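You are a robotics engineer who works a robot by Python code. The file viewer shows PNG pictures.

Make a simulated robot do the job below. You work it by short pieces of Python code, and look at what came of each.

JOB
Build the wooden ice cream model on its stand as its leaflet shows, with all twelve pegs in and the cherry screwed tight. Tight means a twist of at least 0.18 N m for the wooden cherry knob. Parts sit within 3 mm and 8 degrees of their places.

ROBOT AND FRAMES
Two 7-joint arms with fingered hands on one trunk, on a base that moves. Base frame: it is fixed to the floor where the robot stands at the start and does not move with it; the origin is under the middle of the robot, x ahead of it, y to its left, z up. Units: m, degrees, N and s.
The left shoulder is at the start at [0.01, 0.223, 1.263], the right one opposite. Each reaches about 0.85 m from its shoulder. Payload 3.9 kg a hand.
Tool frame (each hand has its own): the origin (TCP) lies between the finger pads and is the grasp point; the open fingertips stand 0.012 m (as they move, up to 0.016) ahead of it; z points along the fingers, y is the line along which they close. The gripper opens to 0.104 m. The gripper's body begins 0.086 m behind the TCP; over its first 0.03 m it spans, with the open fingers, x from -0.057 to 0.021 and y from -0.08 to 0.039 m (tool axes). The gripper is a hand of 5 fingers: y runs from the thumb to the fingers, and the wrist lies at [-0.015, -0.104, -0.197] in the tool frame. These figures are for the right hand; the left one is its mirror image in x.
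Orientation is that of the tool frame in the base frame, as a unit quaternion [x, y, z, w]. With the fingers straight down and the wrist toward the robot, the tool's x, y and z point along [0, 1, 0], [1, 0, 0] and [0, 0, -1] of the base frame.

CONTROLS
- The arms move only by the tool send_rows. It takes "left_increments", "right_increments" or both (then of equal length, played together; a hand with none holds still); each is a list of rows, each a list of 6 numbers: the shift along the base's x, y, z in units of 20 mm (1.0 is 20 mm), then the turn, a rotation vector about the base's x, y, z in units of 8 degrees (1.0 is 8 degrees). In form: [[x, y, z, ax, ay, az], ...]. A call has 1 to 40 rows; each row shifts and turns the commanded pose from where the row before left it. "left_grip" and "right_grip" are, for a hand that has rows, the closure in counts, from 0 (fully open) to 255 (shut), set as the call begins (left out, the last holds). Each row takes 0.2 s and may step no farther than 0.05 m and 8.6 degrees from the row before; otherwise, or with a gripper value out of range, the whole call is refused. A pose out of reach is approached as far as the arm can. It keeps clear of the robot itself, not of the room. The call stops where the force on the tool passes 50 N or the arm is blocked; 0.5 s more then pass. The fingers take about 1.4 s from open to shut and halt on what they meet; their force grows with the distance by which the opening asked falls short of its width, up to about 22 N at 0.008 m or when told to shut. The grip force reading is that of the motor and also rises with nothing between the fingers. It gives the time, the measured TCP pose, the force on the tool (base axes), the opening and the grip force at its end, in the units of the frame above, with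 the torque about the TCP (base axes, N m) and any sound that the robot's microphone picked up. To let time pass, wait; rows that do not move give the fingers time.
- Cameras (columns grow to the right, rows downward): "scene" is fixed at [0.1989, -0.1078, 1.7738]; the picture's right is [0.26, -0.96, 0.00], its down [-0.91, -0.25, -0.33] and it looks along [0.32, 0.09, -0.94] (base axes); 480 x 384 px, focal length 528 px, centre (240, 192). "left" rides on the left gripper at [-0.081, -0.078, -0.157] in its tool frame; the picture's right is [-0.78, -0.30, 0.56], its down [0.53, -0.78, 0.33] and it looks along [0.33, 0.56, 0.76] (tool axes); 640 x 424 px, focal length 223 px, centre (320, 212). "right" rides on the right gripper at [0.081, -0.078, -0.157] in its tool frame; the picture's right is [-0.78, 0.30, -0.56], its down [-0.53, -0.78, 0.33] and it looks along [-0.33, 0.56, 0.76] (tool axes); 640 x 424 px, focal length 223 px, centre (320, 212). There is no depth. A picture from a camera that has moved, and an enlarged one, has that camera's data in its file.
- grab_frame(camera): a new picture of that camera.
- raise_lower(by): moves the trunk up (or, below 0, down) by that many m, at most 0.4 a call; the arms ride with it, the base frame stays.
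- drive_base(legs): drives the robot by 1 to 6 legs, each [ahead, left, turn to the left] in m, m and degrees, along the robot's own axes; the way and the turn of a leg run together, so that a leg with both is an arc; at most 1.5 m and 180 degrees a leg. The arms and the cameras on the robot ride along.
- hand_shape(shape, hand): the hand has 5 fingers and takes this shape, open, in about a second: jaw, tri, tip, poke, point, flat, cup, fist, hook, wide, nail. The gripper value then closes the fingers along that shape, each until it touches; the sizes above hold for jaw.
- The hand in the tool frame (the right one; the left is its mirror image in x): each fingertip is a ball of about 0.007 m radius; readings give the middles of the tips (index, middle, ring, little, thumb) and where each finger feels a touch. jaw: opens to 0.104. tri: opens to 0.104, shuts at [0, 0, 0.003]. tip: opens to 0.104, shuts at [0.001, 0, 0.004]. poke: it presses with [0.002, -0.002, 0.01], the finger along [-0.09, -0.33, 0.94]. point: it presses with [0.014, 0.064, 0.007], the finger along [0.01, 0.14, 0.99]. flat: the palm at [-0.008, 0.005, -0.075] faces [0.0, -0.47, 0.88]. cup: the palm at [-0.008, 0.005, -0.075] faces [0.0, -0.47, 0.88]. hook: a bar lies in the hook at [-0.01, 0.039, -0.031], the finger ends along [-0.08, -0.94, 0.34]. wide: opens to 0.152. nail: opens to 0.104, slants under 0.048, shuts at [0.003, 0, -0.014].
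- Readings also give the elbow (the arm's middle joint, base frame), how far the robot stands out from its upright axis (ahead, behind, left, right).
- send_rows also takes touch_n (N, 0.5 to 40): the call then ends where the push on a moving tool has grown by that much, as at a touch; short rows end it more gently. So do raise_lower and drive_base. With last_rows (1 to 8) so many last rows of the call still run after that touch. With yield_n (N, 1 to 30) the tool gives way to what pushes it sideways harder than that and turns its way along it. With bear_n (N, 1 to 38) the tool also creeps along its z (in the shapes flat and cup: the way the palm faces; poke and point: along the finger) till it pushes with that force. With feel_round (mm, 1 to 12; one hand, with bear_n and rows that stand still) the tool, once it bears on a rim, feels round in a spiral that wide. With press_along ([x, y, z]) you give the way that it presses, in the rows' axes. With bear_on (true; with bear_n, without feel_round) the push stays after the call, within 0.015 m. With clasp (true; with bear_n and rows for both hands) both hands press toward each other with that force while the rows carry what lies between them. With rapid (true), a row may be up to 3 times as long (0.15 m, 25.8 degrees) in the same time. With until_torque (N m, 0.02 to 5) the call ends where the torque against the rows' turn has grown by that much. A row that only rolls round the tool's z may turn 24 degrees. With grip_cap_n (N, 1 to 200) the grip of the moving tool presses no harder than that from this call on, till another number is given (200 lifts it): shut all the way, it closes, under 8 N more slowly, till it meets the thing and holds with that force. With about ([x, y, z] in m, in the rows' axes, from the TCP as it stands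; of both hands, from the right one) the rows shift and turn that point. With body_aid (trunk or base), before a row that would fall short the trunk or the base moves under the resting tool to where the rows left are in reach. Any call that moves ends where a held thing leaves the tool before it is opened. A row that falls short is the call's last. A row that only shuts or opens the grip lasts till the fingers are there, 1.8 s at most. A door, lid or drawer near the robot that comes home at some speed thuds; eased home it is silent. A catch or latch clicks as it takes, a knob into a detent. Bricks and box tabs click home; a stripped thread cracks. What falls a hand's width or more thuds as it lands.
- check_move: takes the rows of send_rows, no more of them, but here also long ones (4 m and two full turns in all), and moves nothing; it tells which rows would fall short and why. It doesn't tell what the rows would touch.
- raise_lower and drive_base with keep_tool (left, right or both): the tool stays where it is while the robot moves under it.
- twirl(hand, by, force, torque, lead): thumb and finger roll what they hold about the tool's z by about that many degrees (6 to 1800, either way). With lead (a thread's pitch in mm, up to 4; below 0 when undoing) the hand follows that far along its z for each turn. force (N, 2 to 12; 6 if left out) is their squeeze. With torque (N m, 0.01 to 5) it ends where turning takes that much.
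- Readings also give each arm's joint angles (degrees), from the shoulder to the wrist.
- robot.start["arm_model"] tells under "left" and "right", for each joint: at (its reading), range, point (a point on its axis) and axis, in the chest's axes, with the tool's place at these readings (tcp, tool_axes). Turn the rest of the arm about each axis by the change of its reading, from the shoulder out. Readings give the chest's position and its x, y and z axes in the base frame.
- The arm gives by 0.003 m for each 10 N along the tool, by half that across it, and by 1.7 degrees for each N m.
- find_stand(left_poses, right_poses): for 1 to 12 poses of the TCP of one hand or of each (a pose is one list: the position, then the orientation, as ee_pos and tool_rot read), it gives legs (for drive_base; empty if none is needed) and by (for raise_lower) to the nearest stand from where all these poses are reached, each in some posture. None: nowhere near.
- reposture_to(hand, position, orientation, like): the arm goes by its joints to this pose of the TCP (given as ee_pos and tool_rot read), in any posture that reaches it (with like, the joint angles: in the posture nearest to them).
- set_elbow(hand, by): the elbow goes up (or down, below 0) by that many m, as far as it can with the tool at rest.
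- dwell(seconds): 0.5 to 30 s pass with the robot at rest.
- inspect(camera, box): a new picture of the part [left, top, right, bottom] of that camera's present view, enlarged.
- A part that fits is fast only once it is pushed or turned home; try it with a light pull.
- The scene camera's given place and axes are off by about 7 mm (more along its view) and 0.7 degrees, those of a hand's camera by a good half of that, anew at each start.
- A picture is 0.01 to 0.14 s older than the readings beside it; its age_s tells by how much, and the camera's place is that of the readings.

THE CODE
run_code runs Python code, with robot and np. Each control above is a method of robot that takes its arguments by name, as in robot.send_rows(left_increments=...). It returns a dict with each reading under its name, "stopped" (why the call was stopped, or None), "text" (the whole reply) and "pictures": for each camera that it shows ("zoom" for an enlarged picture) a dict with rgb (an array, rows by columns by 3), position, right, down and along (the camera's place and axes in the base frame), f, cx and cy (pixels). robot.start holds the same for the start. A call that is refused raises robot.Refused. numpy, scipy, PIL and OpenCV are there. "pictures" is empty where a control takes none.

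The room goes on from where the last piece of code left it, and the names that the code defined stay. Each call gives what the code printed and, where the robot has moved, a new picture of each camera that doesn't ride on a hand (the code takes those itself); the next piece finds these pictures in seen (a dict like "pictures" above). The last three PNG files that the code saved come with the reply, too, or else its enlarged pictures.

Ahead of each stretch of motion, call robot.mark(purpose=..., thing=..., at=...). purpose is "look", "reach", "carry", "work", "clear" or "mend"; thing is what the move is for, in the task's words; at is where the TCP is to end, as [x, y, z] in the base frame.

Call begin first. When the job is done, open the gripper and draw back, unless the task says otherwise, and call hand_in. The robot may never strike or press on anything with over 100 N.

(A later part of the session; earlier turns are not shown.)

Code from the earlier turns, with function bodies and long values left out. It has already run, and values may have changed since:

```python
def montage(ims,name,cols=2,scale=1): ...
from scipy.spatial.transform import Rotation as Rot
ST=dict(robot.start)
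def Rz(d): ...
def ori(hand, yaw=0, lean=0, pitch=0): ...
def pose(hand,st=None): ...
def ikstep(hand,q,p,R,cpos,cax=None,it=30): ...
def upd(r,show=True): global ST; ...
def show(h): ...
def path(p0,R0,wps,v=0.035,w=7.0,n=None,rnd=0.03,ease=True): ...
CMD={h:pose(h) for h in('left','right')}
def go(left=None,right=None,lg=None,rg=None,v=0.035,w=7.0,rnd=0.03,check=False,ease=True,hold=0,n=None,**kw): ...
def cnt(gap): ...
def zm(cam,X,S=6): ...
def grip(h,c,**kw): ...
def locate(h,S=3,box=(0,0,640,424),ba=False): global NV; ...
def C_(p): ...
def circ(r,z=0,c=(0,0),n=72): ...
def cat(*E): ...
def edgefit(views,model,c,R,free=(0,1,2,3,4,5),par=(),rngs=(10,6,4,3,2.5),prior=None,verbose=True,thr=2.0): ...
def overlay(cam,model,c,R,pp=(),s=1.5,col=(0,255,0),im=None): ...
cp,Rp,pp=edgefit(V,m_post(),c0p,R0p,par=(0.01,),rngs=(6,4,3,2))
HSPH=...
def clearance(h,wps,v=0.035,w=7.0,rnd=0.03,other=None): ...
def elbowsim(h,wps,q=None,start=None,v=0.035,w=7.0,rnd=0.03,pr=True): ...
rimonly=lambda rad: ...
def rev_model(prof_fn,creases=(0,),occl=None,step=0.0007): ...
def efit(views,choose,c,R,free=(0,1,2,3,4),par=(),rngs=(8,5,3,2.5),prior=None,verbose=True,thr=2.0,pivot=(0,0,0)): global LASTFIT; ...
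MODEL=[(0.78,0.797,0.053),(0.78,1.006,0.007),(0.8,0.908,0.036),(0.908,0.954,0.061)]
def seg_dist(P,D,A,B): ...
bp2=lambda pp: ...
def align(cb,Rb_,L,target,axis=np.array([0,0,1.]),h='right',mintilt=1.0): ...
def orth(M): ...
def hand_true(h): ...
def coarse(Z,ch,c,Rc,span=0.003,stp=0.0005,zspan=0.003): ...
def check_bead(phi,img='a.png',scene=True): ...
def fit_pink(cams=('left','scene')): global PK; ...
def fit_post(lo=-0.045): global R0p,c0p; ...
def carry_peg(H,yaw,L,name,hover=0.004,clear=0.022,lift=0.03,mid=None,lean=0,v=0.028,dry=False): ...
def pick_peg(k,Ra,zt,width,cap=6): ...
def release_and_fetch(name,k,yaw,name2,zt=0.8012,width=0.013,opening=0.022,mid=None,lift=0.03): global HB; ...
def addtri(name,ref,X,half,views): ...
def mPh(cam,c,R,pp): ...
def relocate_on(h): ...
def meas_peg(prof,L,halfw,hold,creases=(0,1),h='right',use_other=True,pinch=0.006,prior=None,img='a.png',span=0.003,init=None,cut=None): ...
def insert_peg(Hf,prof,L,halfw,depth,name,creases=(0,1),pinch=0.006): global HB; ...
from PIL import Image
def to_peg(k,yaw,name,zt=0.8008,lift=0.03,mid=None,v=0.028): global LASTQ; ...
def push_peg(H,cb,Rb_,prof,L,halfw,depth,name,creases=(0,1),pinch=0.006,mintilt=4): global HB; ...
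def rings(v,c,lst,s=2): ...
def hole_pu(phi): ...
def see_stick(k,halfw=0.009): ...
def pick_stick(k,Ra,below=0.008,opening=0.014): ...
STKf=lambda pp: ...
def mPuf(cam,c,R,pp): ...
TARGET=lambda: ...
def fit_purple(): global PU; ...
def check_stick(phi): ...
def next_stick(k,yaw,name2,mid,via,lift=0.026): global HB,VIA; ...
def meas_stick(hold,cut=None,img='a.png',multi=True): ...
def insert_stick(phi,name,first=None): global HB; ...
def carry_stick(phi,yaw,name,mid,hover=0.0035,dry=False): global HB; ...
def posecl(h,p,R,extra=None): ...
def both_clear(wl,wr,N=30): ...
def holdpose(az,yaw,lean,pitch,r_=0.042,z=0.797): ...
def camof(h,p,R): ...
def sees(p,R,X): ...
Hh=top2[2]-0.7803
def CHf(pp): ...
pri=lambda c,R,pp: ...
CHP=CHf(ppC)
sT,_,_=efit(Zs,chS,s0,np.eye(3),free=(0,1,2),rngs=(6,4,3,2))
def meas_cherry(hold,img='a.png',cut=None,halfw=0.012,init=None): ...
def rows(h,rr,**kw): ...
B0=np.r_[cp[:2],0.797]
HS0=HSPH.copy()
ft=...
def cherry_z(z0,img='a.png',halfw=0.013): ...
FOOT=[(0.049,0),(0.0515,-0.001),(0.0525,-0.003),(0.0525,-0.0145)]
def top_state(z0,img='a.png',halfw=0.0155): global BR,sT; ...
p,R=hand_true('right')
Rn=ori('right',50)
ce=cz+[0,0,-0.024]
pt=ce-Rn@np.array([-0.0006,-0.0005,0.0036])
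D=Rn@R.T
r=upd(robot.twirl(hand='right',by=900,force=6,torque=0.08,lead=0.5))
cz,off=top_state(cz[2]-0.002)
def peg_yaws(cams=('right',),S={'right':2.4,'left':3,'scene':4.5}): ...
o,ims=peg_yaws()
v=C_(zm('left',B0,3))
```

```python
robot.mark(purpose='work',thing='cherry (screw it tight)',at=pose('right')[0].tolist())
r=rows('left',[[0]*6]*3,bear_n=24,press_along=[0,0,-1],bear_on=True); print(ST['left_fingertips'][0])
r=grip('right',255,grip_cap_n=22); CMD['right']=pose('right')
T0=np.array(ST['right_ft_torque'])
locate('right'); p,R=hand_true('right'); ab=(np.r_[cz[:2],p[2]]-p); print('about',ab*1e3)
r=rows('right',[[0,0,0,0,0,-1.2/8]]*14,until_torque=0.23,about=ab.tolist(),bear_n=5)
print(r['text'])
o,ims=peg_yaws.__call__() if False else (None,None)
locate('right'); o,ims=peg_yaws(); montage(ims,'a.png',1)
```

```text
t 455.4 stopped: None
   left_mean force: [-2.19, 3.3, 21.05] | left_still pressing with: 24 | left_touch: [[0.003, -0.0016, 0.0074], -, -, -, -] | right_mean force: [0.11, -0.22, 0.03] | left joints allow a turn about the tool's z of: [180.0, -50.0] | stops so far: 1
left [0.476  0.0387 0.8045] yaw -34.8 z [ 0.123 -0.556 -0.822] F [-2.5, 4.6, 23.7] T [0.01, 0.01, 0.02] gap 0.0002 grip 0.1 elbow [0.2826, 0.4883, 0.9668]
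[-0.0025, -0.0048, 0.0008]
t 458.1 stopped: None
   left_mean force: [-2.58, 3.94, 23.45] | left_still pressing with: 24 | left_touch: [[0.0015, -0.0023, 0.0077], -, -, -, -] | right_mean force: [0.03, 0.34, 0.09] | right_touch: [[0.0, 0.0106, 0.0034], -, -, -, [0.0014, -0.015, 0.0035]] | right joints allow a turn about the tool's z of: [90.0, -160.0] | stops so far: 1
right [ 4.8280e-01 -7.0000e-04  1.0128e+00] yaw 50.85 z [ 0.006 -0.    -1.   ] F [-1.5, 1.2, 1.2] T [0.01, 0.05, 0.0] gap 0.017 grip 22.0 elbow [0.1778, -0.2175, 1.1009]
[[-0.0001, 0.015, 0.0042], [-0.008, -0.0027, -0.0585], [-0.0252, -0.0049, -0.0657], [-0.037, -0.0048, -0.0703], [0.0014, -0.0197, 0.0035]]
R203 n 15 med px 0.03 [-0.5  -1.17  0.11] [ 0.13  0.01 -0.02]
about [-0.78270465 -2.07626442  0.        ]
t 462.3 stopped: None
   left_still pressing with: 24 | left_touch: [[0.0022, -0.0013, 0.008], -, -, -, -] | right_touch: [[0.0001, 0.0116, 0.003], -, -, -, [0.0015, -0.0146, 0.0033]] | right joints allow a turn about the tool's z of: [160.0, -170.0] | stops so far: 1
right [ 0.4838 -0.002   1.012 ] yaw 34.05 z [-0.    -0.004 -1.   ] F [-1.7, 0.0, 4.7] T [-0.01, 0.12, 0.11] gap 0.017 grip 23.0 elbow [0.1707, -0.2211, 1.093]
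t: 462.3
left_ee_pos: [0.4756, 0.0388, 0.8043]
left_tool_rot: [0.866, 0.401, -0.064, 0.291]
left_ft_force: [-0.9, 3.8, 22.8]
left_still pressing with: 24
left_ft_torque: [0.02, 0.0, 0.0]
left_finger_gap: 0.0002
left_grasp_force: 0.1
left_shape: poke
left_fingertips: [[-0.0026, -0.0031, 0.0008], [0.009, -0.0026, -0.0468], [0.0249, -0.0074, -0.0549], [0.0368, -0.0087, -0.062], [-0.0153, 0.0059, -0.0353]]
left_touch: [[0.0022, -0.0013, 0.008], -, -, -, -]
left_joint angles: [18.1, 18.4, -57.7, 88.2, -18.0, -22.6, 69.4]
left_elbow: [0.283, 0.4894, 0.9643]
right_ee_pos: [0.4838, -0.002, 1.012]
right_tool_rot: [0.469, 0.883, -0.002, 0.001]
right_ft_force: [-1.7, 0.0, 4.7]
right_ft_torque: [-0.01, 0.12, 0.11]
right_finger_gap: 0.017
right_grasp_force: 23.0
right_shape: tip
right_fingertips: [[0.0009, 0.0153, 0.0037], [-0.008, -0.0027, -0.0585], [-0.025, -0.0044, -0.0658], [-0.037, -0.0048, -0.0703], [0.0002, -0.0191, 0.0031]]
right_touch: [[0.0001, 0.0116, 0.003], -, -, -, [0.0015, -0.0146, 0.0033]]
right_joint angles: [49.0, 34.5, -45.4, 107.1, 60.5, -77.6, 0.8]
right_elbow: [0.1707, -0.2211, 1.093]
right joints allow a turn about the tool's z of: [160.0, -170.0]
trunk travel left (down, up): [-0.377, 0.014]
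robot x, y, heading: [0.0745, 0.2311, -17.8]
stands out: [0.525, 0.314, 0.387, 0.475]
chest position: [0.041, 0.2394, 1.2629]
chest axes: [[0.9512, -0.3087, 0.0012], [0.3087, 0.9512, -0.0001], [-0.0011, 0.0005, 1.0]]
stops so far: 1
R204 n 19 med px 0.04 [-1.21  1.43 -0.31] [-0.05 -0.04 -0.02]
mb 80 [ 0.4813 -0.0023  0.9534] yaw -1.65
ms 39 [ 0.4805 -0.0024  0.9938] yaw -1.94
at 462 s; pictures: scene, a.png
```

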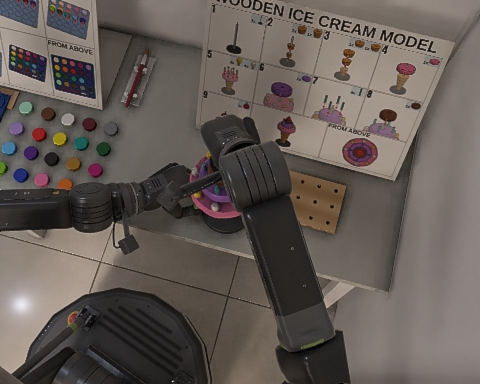

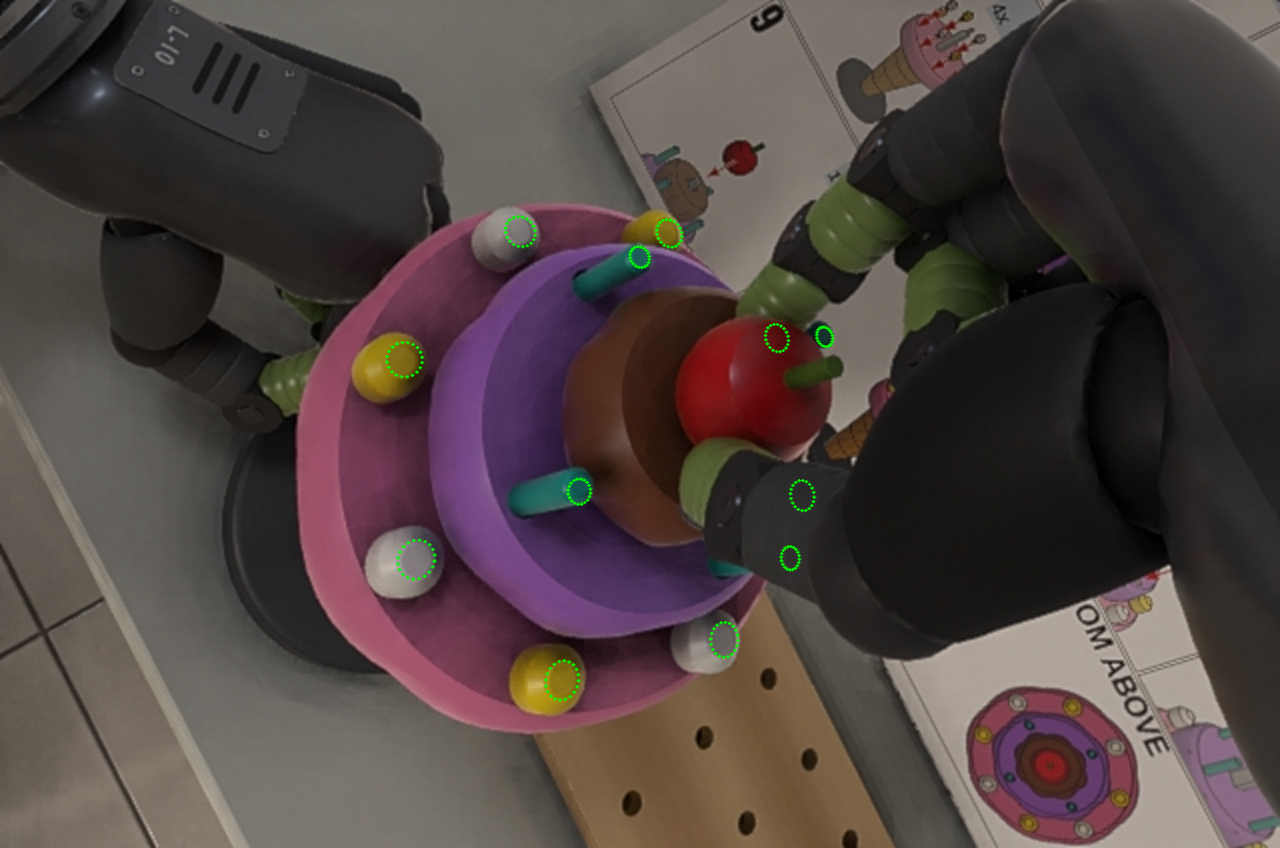

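```python
p,R=hand_true('right'); ab=np.r_[np.array([0.4808,-0.0023])-p[:2],0]; print('about',ab*1e3)
r=rows('right',[[0,0,0,0,0,-1.5/8]]*20,until_torque=0.14,about=ab.tolist(),bear_n=5)
print(ST['right_fingertips'][0],ST['right_fingertips'][4],ST['left_ft_force'],ST['left_fingertips'][0])
Ts=[robot.grab_frame(camera='right').get('right_ft_torque') for _ in range(6)]; print(Ts)
locate('right'); o,ims=peg_yaws(); montage(ims,'a.png',1)
```

```text
about [-1.66957442 -1.33249061  0.        ]
t 466.8 stopped: None
   left_still pressing with: 24 | left_touch: [[0.0024, -0.001, 0.0081], -, -, -, -] | right_touch: [[0.0013, 0.0113, 0.0033], -, -, -, [0.0017, -0.0146, 0.0012]] | right joints allow a turn about the tool's z of: [130.0, -200.0] | stops so far: 1
right [ 0.4825 -0.0026  1.0093] yaw 4.3 z [ 0.003  0.    -1.   ] F [0.2, -0.1, 4.1] T [0.04, 0.0, 0.19] gap 0.0175 grip 22.5 elbow [0.1735, -0.2009, 1.0745]
[0.0015, 0.0133, 0.0039] [0.0009, -0.0192, 0.0028] [-2.3, 2.8, 23.0] [-0.0026, -0.0031, 0.0008]
[None, None, None, None, None, None]
R205 n 37 med px 0.05 [-1.03  0.09  1.05] [ 0.06 -0.05  0.11]
mb 92 [ 0.4809 -0.0019  0.9534] yaw -1.82
ms 51 [ 0.48   -0.0025  0.9938] yaw -3.31
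at 467 s; pictures: scene, a.png
```

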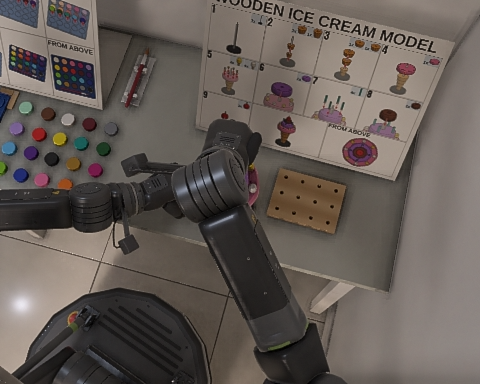

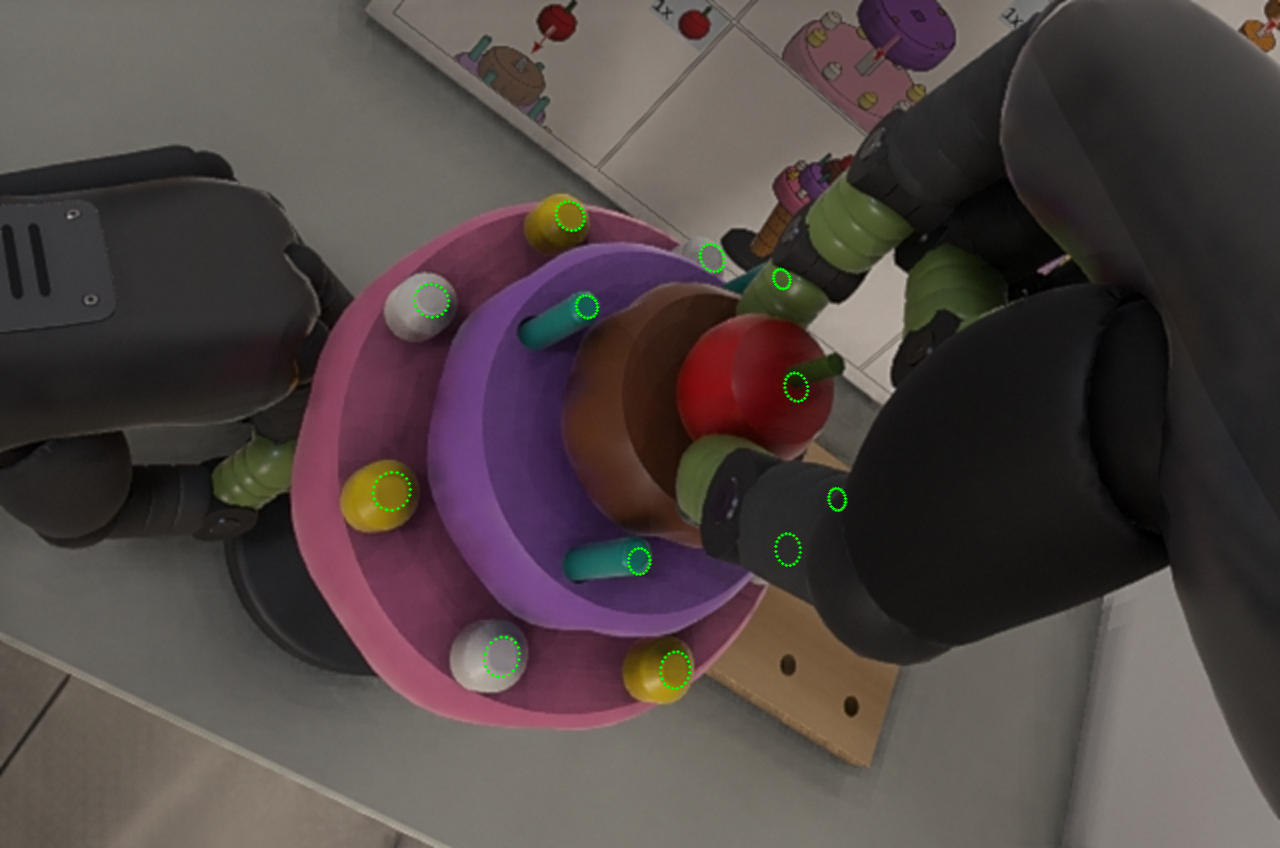

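```python
p,R=hand_true('right'); ab=np.r_[np.array([0.4806,-0.0022])-p[:2],0]; print('about',ab*1e3)
r=rows('right',[[0,0,0,0,0,-1.5/8]]*15,until_torque=0.10,about=ab.tolist(),bear_n=5)
print(ST['right_fingertips'][0],ST['right_fingertips'][4],ST['left_ft_force'],ST['left_fingertips'][0],ST['right_joint angles'])
print([l for l in r['text'].split('\n') if 'sound' in l or 'heard' in l or 'microphone' in l])
r=upd(robot.dwell(seconds=0.5)); print({k:v for k,v in r.items() if 'torque' in k or 'mean' in k})
locate('right'); o,ims=peg_yaws(); montage(ims,'a.png',1)
```

```text
about [-2.15492438  0.06123466  0.        ]
t 470.4 stopped: None
   left_still pressing with: 24 | left_touch: [[0.002, -0.0001, 0.0081], -, -, -, -] | right_touch: [[0.0011, 0.0109, 0.0036], -, -, -, [0.0023, -0.0157, 0.0022]] | right joints allow a turn about the tool's z of: [20.0, -230.0] | stops so far: 1
right [ 0.4836 -0.0043  1.0103] yaw -18.07 z [ 0.002 -0.003 -1.   ] F [-1.7, -0.8, 5.4] T [0.0, 0.02, 0.24] gap 0.0175 grip 21.2 elbow [0.1937, -0.1733, 1.063]
[0.0022, 0.0137, 0.0037] [0.0016, -0.02, 0.0029] [-2.1, 3.9, 24.3] [-0.0026, -0.0031, 0.0008] [46.0, 24.8, -48.1, 115.2, 23.3, -101.4, 53.7]
[]
t 470.9 stopped: None
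   left_mean force: [-2.1, 4.13, 24.5] | left_still pressing with: 24 | left_touch: [[0.0025, -0.0012, 0.0069], -, -, -, -] | right_mean force: [-1.56, -0.19, 5.61] | right_touch: [[0.0006, 0.0108, 0.0035], -, -, -, [0.0025, -0.0158, 0.0018]] | stops so far: 1
{'left_mean force': [-2.1, 4.13, 24.5], 'left_ft_torque': [0.03, -0.05, 0.0], 'right_mean force': [-1.56, -0.19, 5.61], 'right_ft_torque': [0.0, 0.01, 0.26]}
R206 n 59 med px 0.06 [-0.34  0.78  0.13] [0.02 0.02 0.11]
mb 96 [ 0.4812 -0.002   0.9534] yaw -2.39
ms 52 [ 0.4808 -0.0015  0.9938] yaw -3.48
at 471 s; pictures: scene, a.png
```

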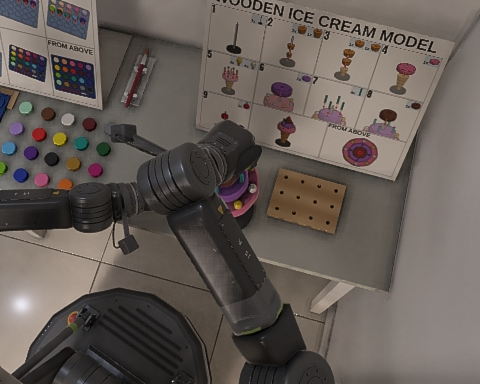

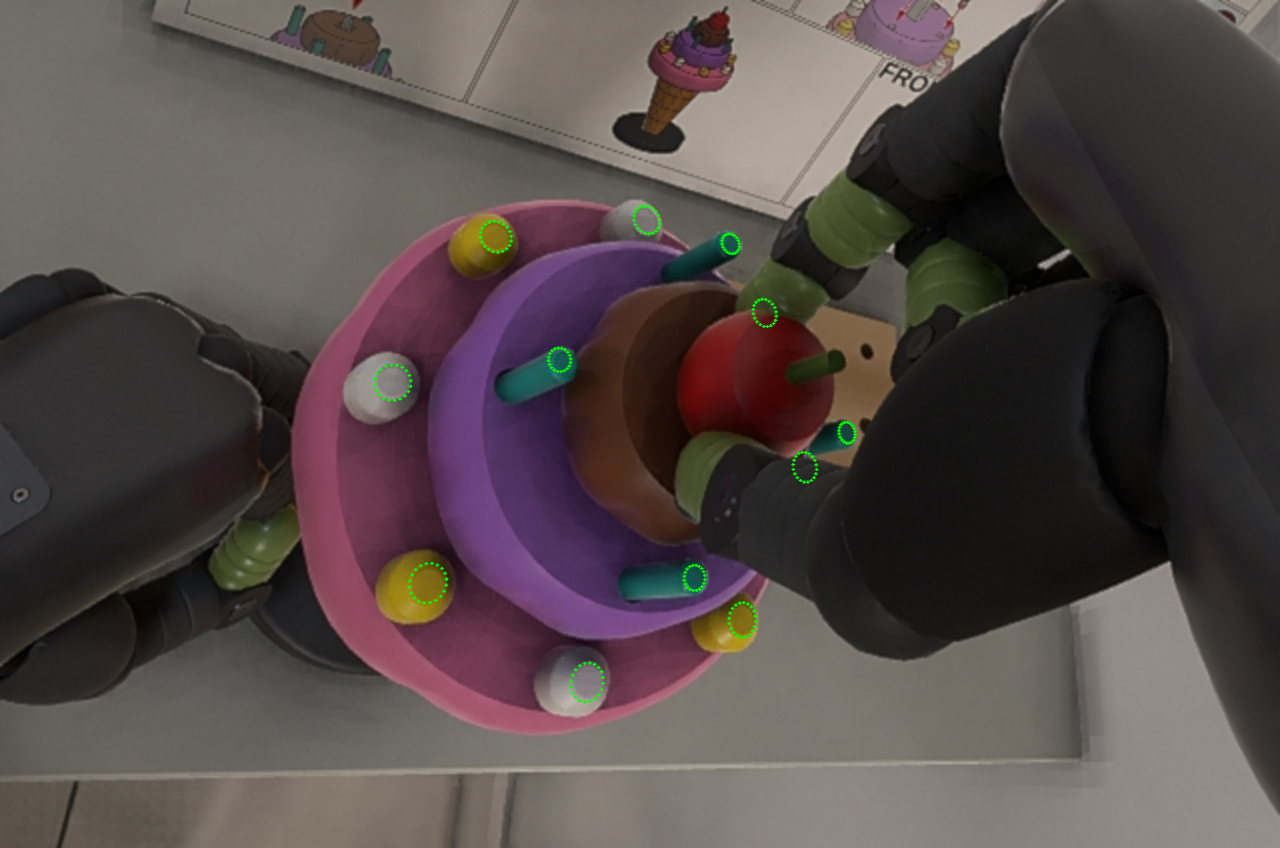

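```python
CMD['right']=pose('right'); CMD['left']=pose('left')
pr,Rr=CMD['right']; pl,Rl=CMD['left']
Rrf=ori('right',25,12); prf=np.array([0.425,-0.105,1.04])
wr=[(pr+[0,0,0.045],Rr),(pr+[-0.02,-0.045,0.05],ori('right',0,3)),(prf,Rrf)]
plf=np.array([0.45,0.17,0.93])
wl=[(pl+[-0.002,0.008,0.02],Rl),(np.r_[0.46,0.14,0.86],Rl),(plf,Rl)]
clearance('right',wr,rnd=0.01); elbowsim('right',wr,rnd=0.01)
HSPH[11]=[0,0.013,-0.03,0.011]; HSPH[12]=[-0.005,-0.03,-0.035,0.016]; m=clearance('left',wl,rnd=0.01); HSPH[:]=HS0
print(both_clear(wl,wr)); assert m>0.004
robot.mark(purpose='clear',thing='cherry and stand',at=prf.tolist())
grip('right',cnt(0.045))
r=go(left=wl,right=wr,v=0.022,rnd=0.01,hold=1,rg=0)
locate('right'); locate('left')
c0=np.r_[sT[:2],0.95]
Image.fromarray(zm('left',np.r_[sT[:2],0.985],3.2)['rgb']).resize((1280,848),Image.LANCZOS).save('a.png')
Image.fromarray(zm('scene',c0+[0,0,0.01],5)['rgb']).resize((960,768),Image.LANCZOS).save('b.png')
Image.fromarray(robot.grab_frame(camera='left')['pictures']['left']['rgb']).resize((1280,848),Image.LANCZOS).save('c.png')
```

```text
right {'model': (0.024, 12, 0), 'wall': (0.078, 2, 17), 'table': (0.242, 12, 0), 'leaf': (0.206, 11, 0), 'other': (0.138, 12, 0)}
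elbow y [-0.172 -0.171 -0.185 -0.204 -0.22  -0.233 -0.243 -0.251 -0.254 -0.255] 
end q [ 39.  47. -25. 107.  77. -82.  -3.] elbow [ 0.088 -0.255  1.096] max err 0.0
left {'model': (0.005, 6, 1), 'wall': (0.381, 11, 0), 'table': (0.025, 12, 0), 'leaf': (0.107, 9, 0), 'other': (0.134, 6, 2)}
0.134
t 473.5 stopped: None
   left_mean force: [-2.6, 3.71, 24.52] | left_still pressing with: 24 | left_touch: [[0.0023, -0.0016, 0.0077], -, -, -, -] | right_mean force: [-0.59, -0.38, 0.03] | right joints allow a turn about the tool's z of: [20.0, -230.0] | stops so far: 1
right [ 0.4839 -0.0046  1.0104] yaw -17.82 z [ 0.006 -0.005 -1.   ] F [-0.1, 0.7, -0.1] T [0.02, -0.03, 0.0] gap 0.0446 grip 0.0 elbow [0.1927, -0.1736, 1.0631]
[[-0.0002, 0.0289, 0.0041], [-0.0091, -0.004, -0.0465], [-0.0246, -0.0079, -0.0562], [-0.036, -0.0097, -0.0617], [0.0002, -0.031, 0.0023]]
t 477.4 stopped: None
   left joints allow a turn about the tool's z of: [300.0, -100.0] | right joints allow a turn about the tool's z of: [170.0, -170.0] | stops so far: 1
left [0.4519 0.1698 0.9137] yaw -34.69 z [ 0.119 -0.539 -0.834] F [0.1, 1.3, -0.8] T [-0.05, 0.01, 0.02] gap 0.0002 grip 0.0 elbow [0.2905, 0.6343, 1.0411]
   off [  1.9  -0.2 -16.3] [1.31 0.61 0.4 ]
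right [ 0.4244 -0.1035  1.0375] yaw 24.74 z [-0.089  0.189 -0.978] F [-0.4, 0.3, 0.5] T [0.0, -0.02, 0.0] gap 0.0991 grip 0.2 elbow [0.0883, -0.2559, 1.0913]
   off [-0.6  1.5 -2.5] [ 0.03  0.12 -0.26]
R207 n 36 med px 0.05 [-1.2   0.44  0.11] [-0.05 -0.02  0.06]
L208 n 52 med px 0.04 [ 0.21 -1.25  0.81] [ 0.04  0.02 -0.  ]
at 477 s; pictures: scene, a.png, b.png, c.png
```

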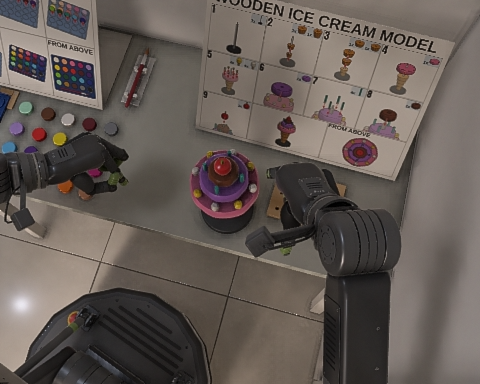

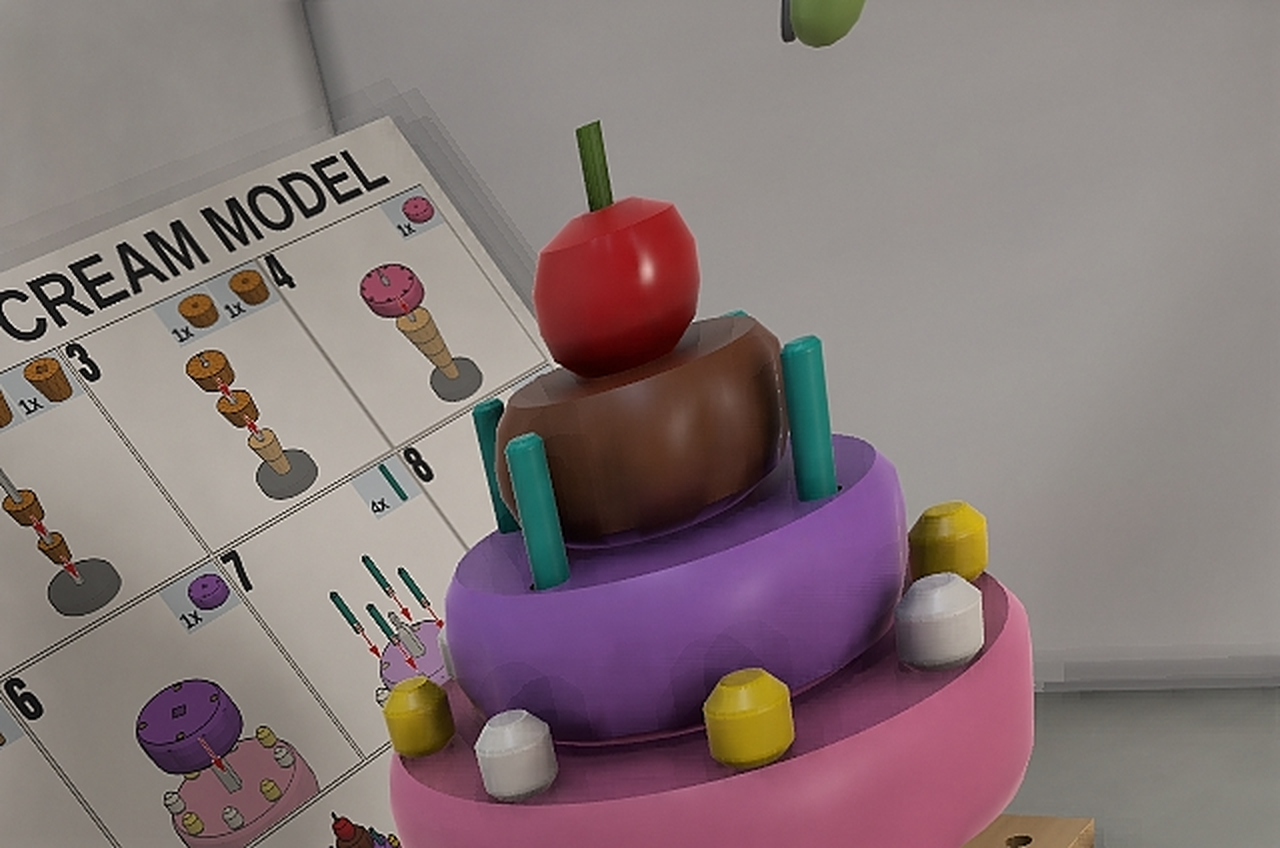

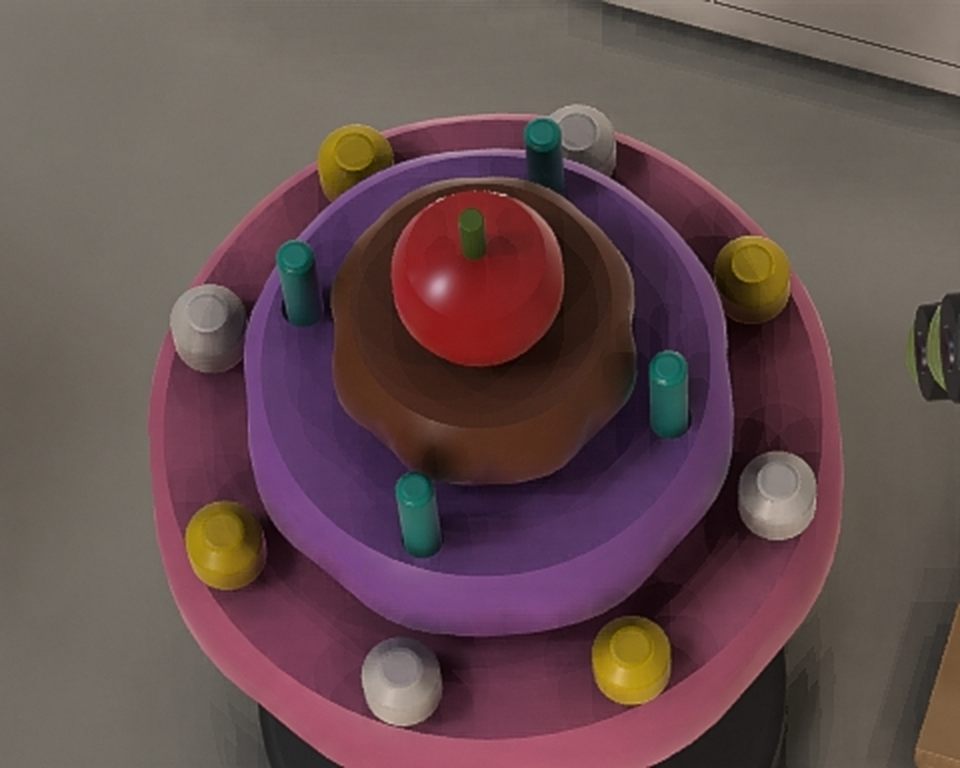

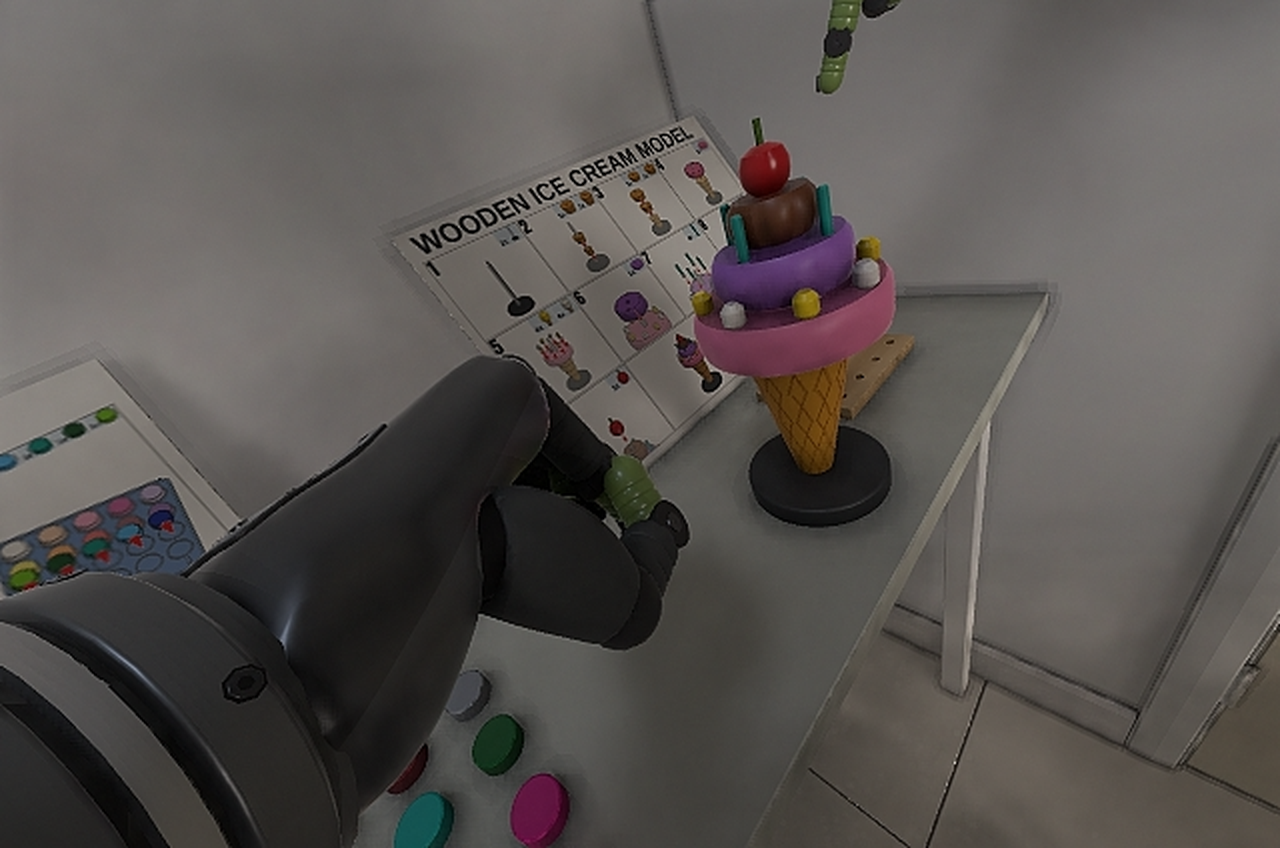

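```python
ax=np.array([0.4808,-0.002])
V=[C_(zm('left',np.r_[ax,0.965],3.2)),C_(zm('scene',np.r_[ax,0.96],5))]
for nm,rad,z in (('pink',None,0.9399),('purple',0.03696,0.9698),('brown',0.021,0.996)):
    if rad is None: rad=np.linalg.norm(mPh(None,None,None,())[0][0][:2])
    c_,R_,_=edgefit(V,rimonly(rad),np.r_[ax,z],np.eye(3),free=(0,1,2,3,4),rngs=(5,3,2)); print(nm,rad)
oc0=lambda cam,P:np.zeros(len(P),bool)
Z=[C_(zm('left',np.r_[ax,1.012],6)),C_(zm('scene',np.r_[ax,1.012],6))]
ch=rev_model(lambda pp:CHP,creases=(0,2),occl=oc0,step=0.0005)
cb,Rb_,_=efit(Z,ch,np.r_[ax,0.996+Hh],np.eye(3),rngs=(8,5,3,2),pivot=(0,0,-0.024)); print('cherry bottom',(cb+Rb_@[0,0,-Hh]).round(4))
o,ims=peg_yaws(cams=('left','scene')); montage(ims,'a.png',2)
# foot
Zf=[C_(zm('left',np.r_[ax,0.79],4))]
chF=rev_model(lambda pp:FOOT,creases=(),occl=lambda cam,P:seg_dist(P,(cam['position']-P)/np.linalg.norm(cam['position']-P,axis=1)[:,None],np.r_[ax,0.8],np.r_[ax,0.9])<0.025,step=0.002)
cF,_,_=efit(Zf,chF,np.r_[ax,0.7955],np.eye(3),free=(0,1),rngs=(8,5,3,2))
for h in ('left','right'):
    p,R=pose(h); F=p+np.array(ST[h+'_fingertips'])@R.T; rad=np.linalg.norm(F[:,:2]-ax,axis=1)
    print(h,'tips to model',np.min([np.hypot(np.maximum(rad-a,0),np.maximum(np.maximum(F[:,2]-z1,z0-F[:,2]),0)) for z0,z1,a in MODEL+[(0.996,1.032,0.0135)]],0).round(3))
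s0=robot.start['pictures']['scene']; s1=robot.grab_frame(camera='scene')['pictures']['scene']
Image.fromarray(np.hstack([s0['rgb'],s1['rgb']])).resize((1920,768),Image.LANCZOS).save('b.png')
Image.fromarray(zm('scene',np.array([0.56,0.36,0.79]),2)['rgb']).resize((960,768),Image.LANCZOS).save('c.png')
```

```text
inl 174 / 240 c [ 0.4809 -0.0021  0.9401] n [-0.e+00 -3.e-04  1.e+00] yaw -0.0 par [] sd [0.03 0.03 0.05 0.06 0.05]
pink 0.05586
inl 202 / 240 c [ 0.4805 -0.0021  0.9699] n [ 0.0021 -0.0014  1.    ] yaw 0.0 par [] sd [0.03 0.03 0.03 0.06 0.05]
purple 0.03696
inl 211 / 240 c [ 0.4807 -0.0024  0.9959] n [ 0.0029 -0.002   1.    ] yaw 0.0 par [] sd [0.03 0.03 0.02 0.08 0.08]
brown 0.021
inl [(236, 332), (381, 417)] c [ 0.4807 -0.0023  1.0318] n [0.    0.001 1.   ] par [] sd [0.01 0.01 0.01 0.06 0.06]
cherry bottom [ 0.4807 -0.0024  0.9959]
mb 204 [ 0.4811 -0.0022  0.9534] yaw -1.86
ms 111 [ 0.4809 -0.0025  0.9938] yaw -1.95
inl [(109, 145)] c [ 0.4809 -0.0026  0.7955] n [0. 0. 1.] par [] sd [0.04 0.04]
left tips to model [0.116 0.146 0.162 0.174 0.122]
right tips to model [0.057 0.127 0.143 0.153 0.135]
at 477 s; pictures: b.png, c.png
```

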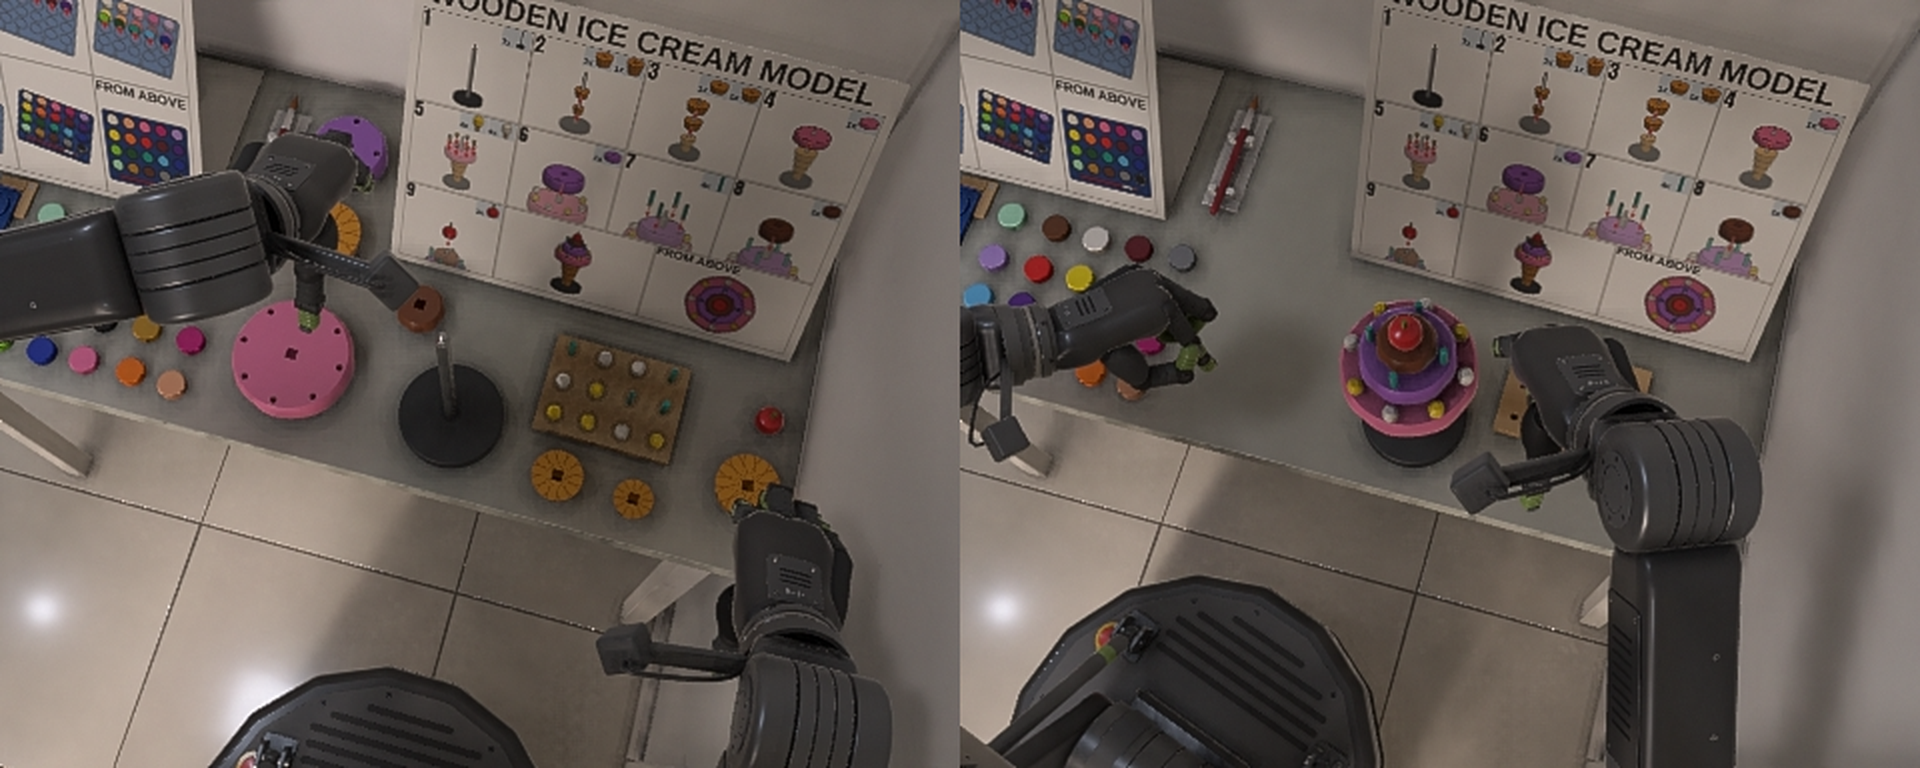

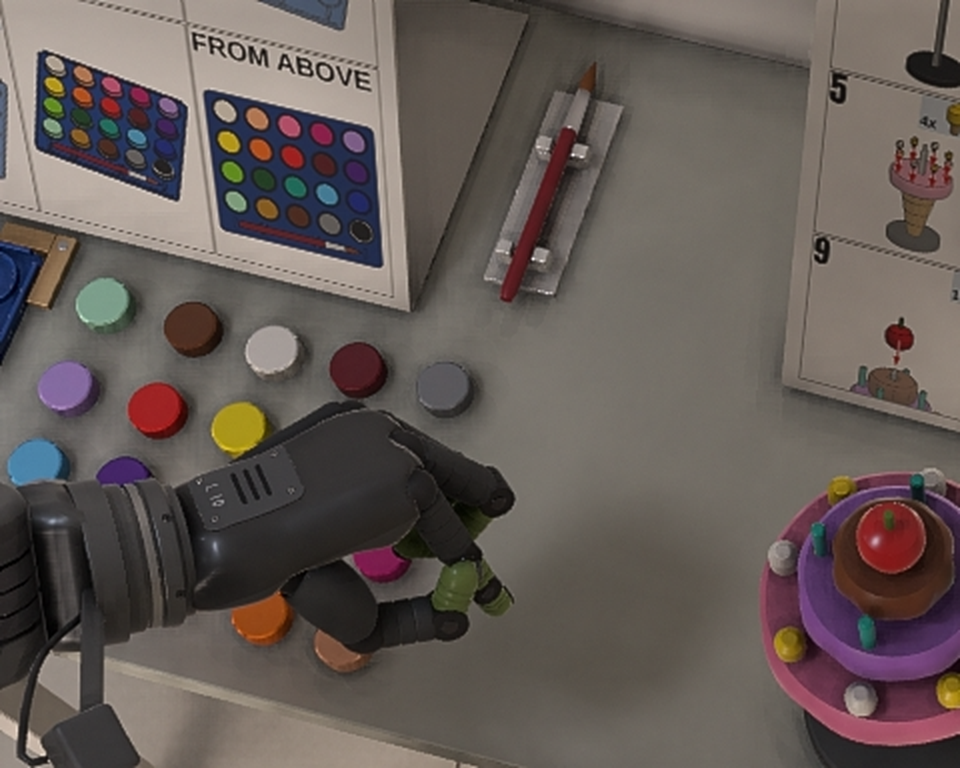

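```python
CMD['right']=pose('right')
w=[(np.array([0.425,-0.125,1.075]),ori('right',-8,10))]
q=elbowsim('right',w); e=ikstep('right',q,*w[0],np.array(ST['chest position']),ST['chest axes'])[2][3]
print(e,clearance('right',w))
robot.mark(purpose='clear',thing='ice cream model',at=w[0][0].tolist())
if e[1]>-0.257: r=go(right=w,v=0.03)
upd(robot.hand_shape(shape='jaw',hand='left')); show('left')
Image.fromarray(zm('scene',np.r_[ax,0.93],2.5)['rgb']).resize((960,768),Image.LANCZOS).save('a.png')
```

```text
elbow y [-0.255 -0.257 -0.26  -0.262 -0.263 -0.263 -0.263] 
end q [ 39.  49. -23. 120.  57. -88.  36.] elbow [ 0.081 -0.263  1.104] max err 0.0
right {'model': (0.081, 11, 0), 'wall': (0.08, 2, 0), 'table': (0.266, 12, 0), 'leaf': (0.267, 11, 0), 'other': (0.253, 11, 0)}
[ 0.08148273 -0.26320954  1.10362936] 0.08
t 478.3 stopped: None
   stops so far: 1
left [0.452  0.1696 0.9137] yaw -34.68 z [ 0.117 -0.539 -0.834] F [-0.1, -0.5, 0.0] T [-0.01, 0.01, 0.02] gap 0.0936 grip 0.1 elbow [0.2905, 0.6343, 1.0411]
at 478 s; pictures: scene, a.png
```

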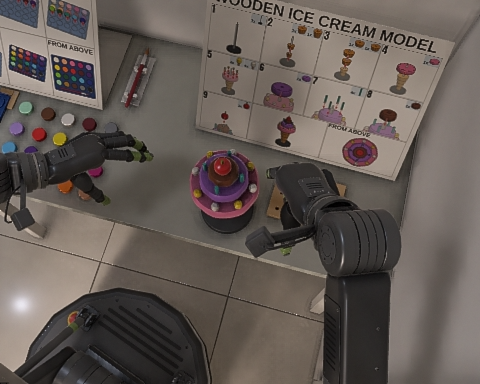

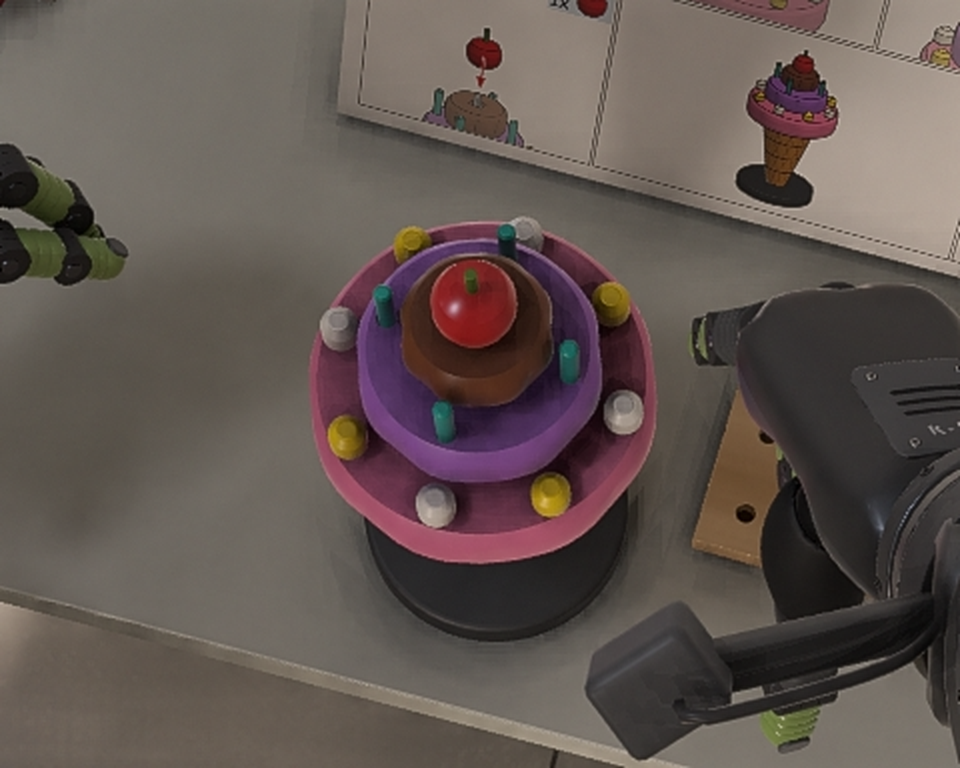

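```python
best=None
for P_,o_ in [((0.47,-0.13,1.07),(-15,0)),((0.46,-0.11,1.09),(-15,0)),((0.47,-0.14,1.04),(-20,0)),((0.46,-0.11,1.09),(-20,-8)),((0.48,-0.13,1.08),(-25,-5))]:
    w=[(np.array(P_),ori('right',*o_))]; q=np.array(ST['right_joint angles']); ys=[]; em=0
    for pp_,RR_ in path(*CMD['right'],w):
        q,e,pts=ikstep('right',q,pp_,RR_,np.array(ST['chest position']),ST['chest axes']); ys.append(pts[3][1]); em=max(em,e)
    F=w[0][0]+np.array(ST['right_fingertips'])@w[0][1].T; dmin=np.linalg.norm(F-np.r_[ax,1.01],axis=1).min()
    print(P_,o_,'elbow min',round(min(ys),3),'end',round(ys[-1],3),'err',round(em,4),'tips',round(dmin,3))
    if min(ys)>-0.2565 and em<0.001 and dmin>0.12 and (best is None or ys[-1]>best[0]): best=(ys[-1],w)
if best:
    m=clearance('right',best[1])
    if m>0.04:
        robot.mark(purpose='clear',thing='ice cream model',at=best[1][0][0].tolist()); r=go(right=best[1],v=0.03)
Image.fromarray(zm('scene',np.r_[ax,0.93],2.5)['rgb']).resize((960,768),Image.LANCZOS).save('a.png')
```

```text
(0.47, -0.13, 1.07) (-15, 0) elbow min -0.255 end -0.242 err 0.0 tips 0.143
(0.46, -0.11, 1.09) (-15, 0) elbow min -0.255 end -0.241 err 0.0 tips 0.144
(0.47, -0.14, 1.04) (-20, 0) elbow min -0.255 end -0.238 err 0.0 tips 0.137
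(0.46, -0.11, 1.09) (-20, -8) elbow min -0.255 end -0.23 err 0.0 tips 0.14
(0.48, -0.13, 1.08) (-25, -5) elbow min -0.255 end -0.229 err 0.0 tips 0.135
right {'model': (0.08, 11, 0), 'wall': (0.081, 2, 0), 'table': (0.266, 12, 0), 'leaf': (0.249, 11, 16), 'other': (0.253, 11, 0)}
t 480.8 stopped: None
   right joints allow a turn about the tool's z of: [130.0, -210.0] | stops so far: 1
right [ 0.48   -0.1303  1.079 ] yaw -25.27 z [-0.042 -0.079 -0.996] F [1.1, -0.5, -0.4] T [0.01, 0.04, -0.03] gap 0.0991 grip 0.1 elbow [0.1758, -0.2281, 1.115]
   off [-0.  -0.3 -1. ] [-0.    0.29 -0.27]
at 481 s; pictures: scene, a.png
```

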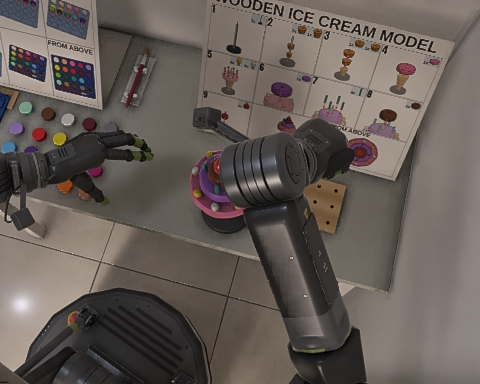

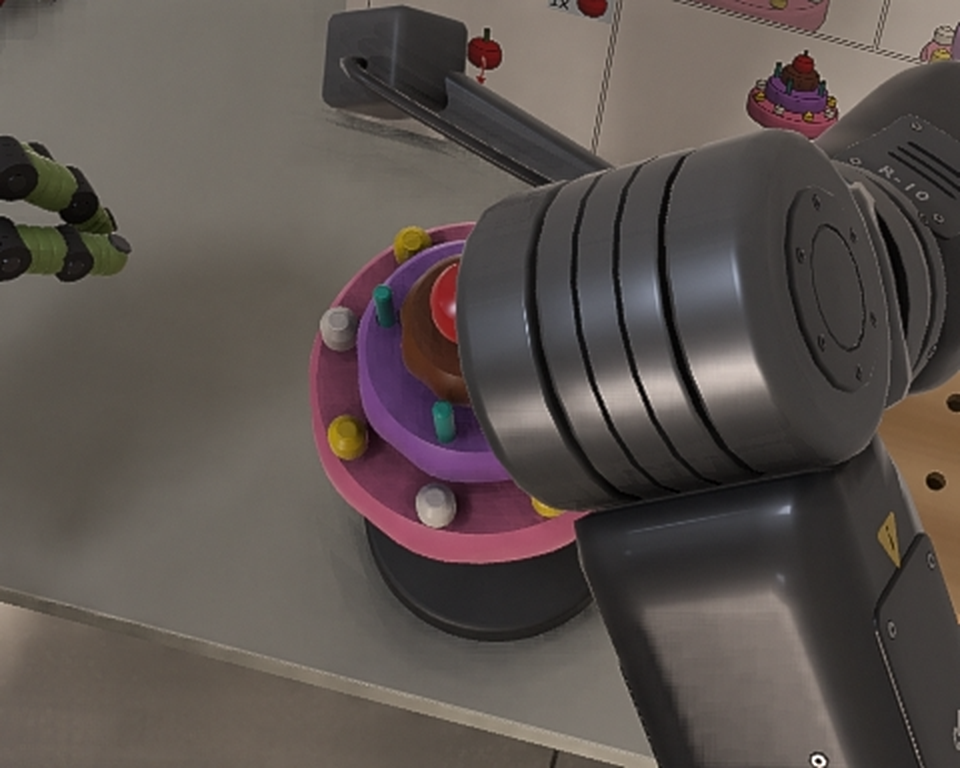

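Request:
hand_in()

```text
Handed in.
```

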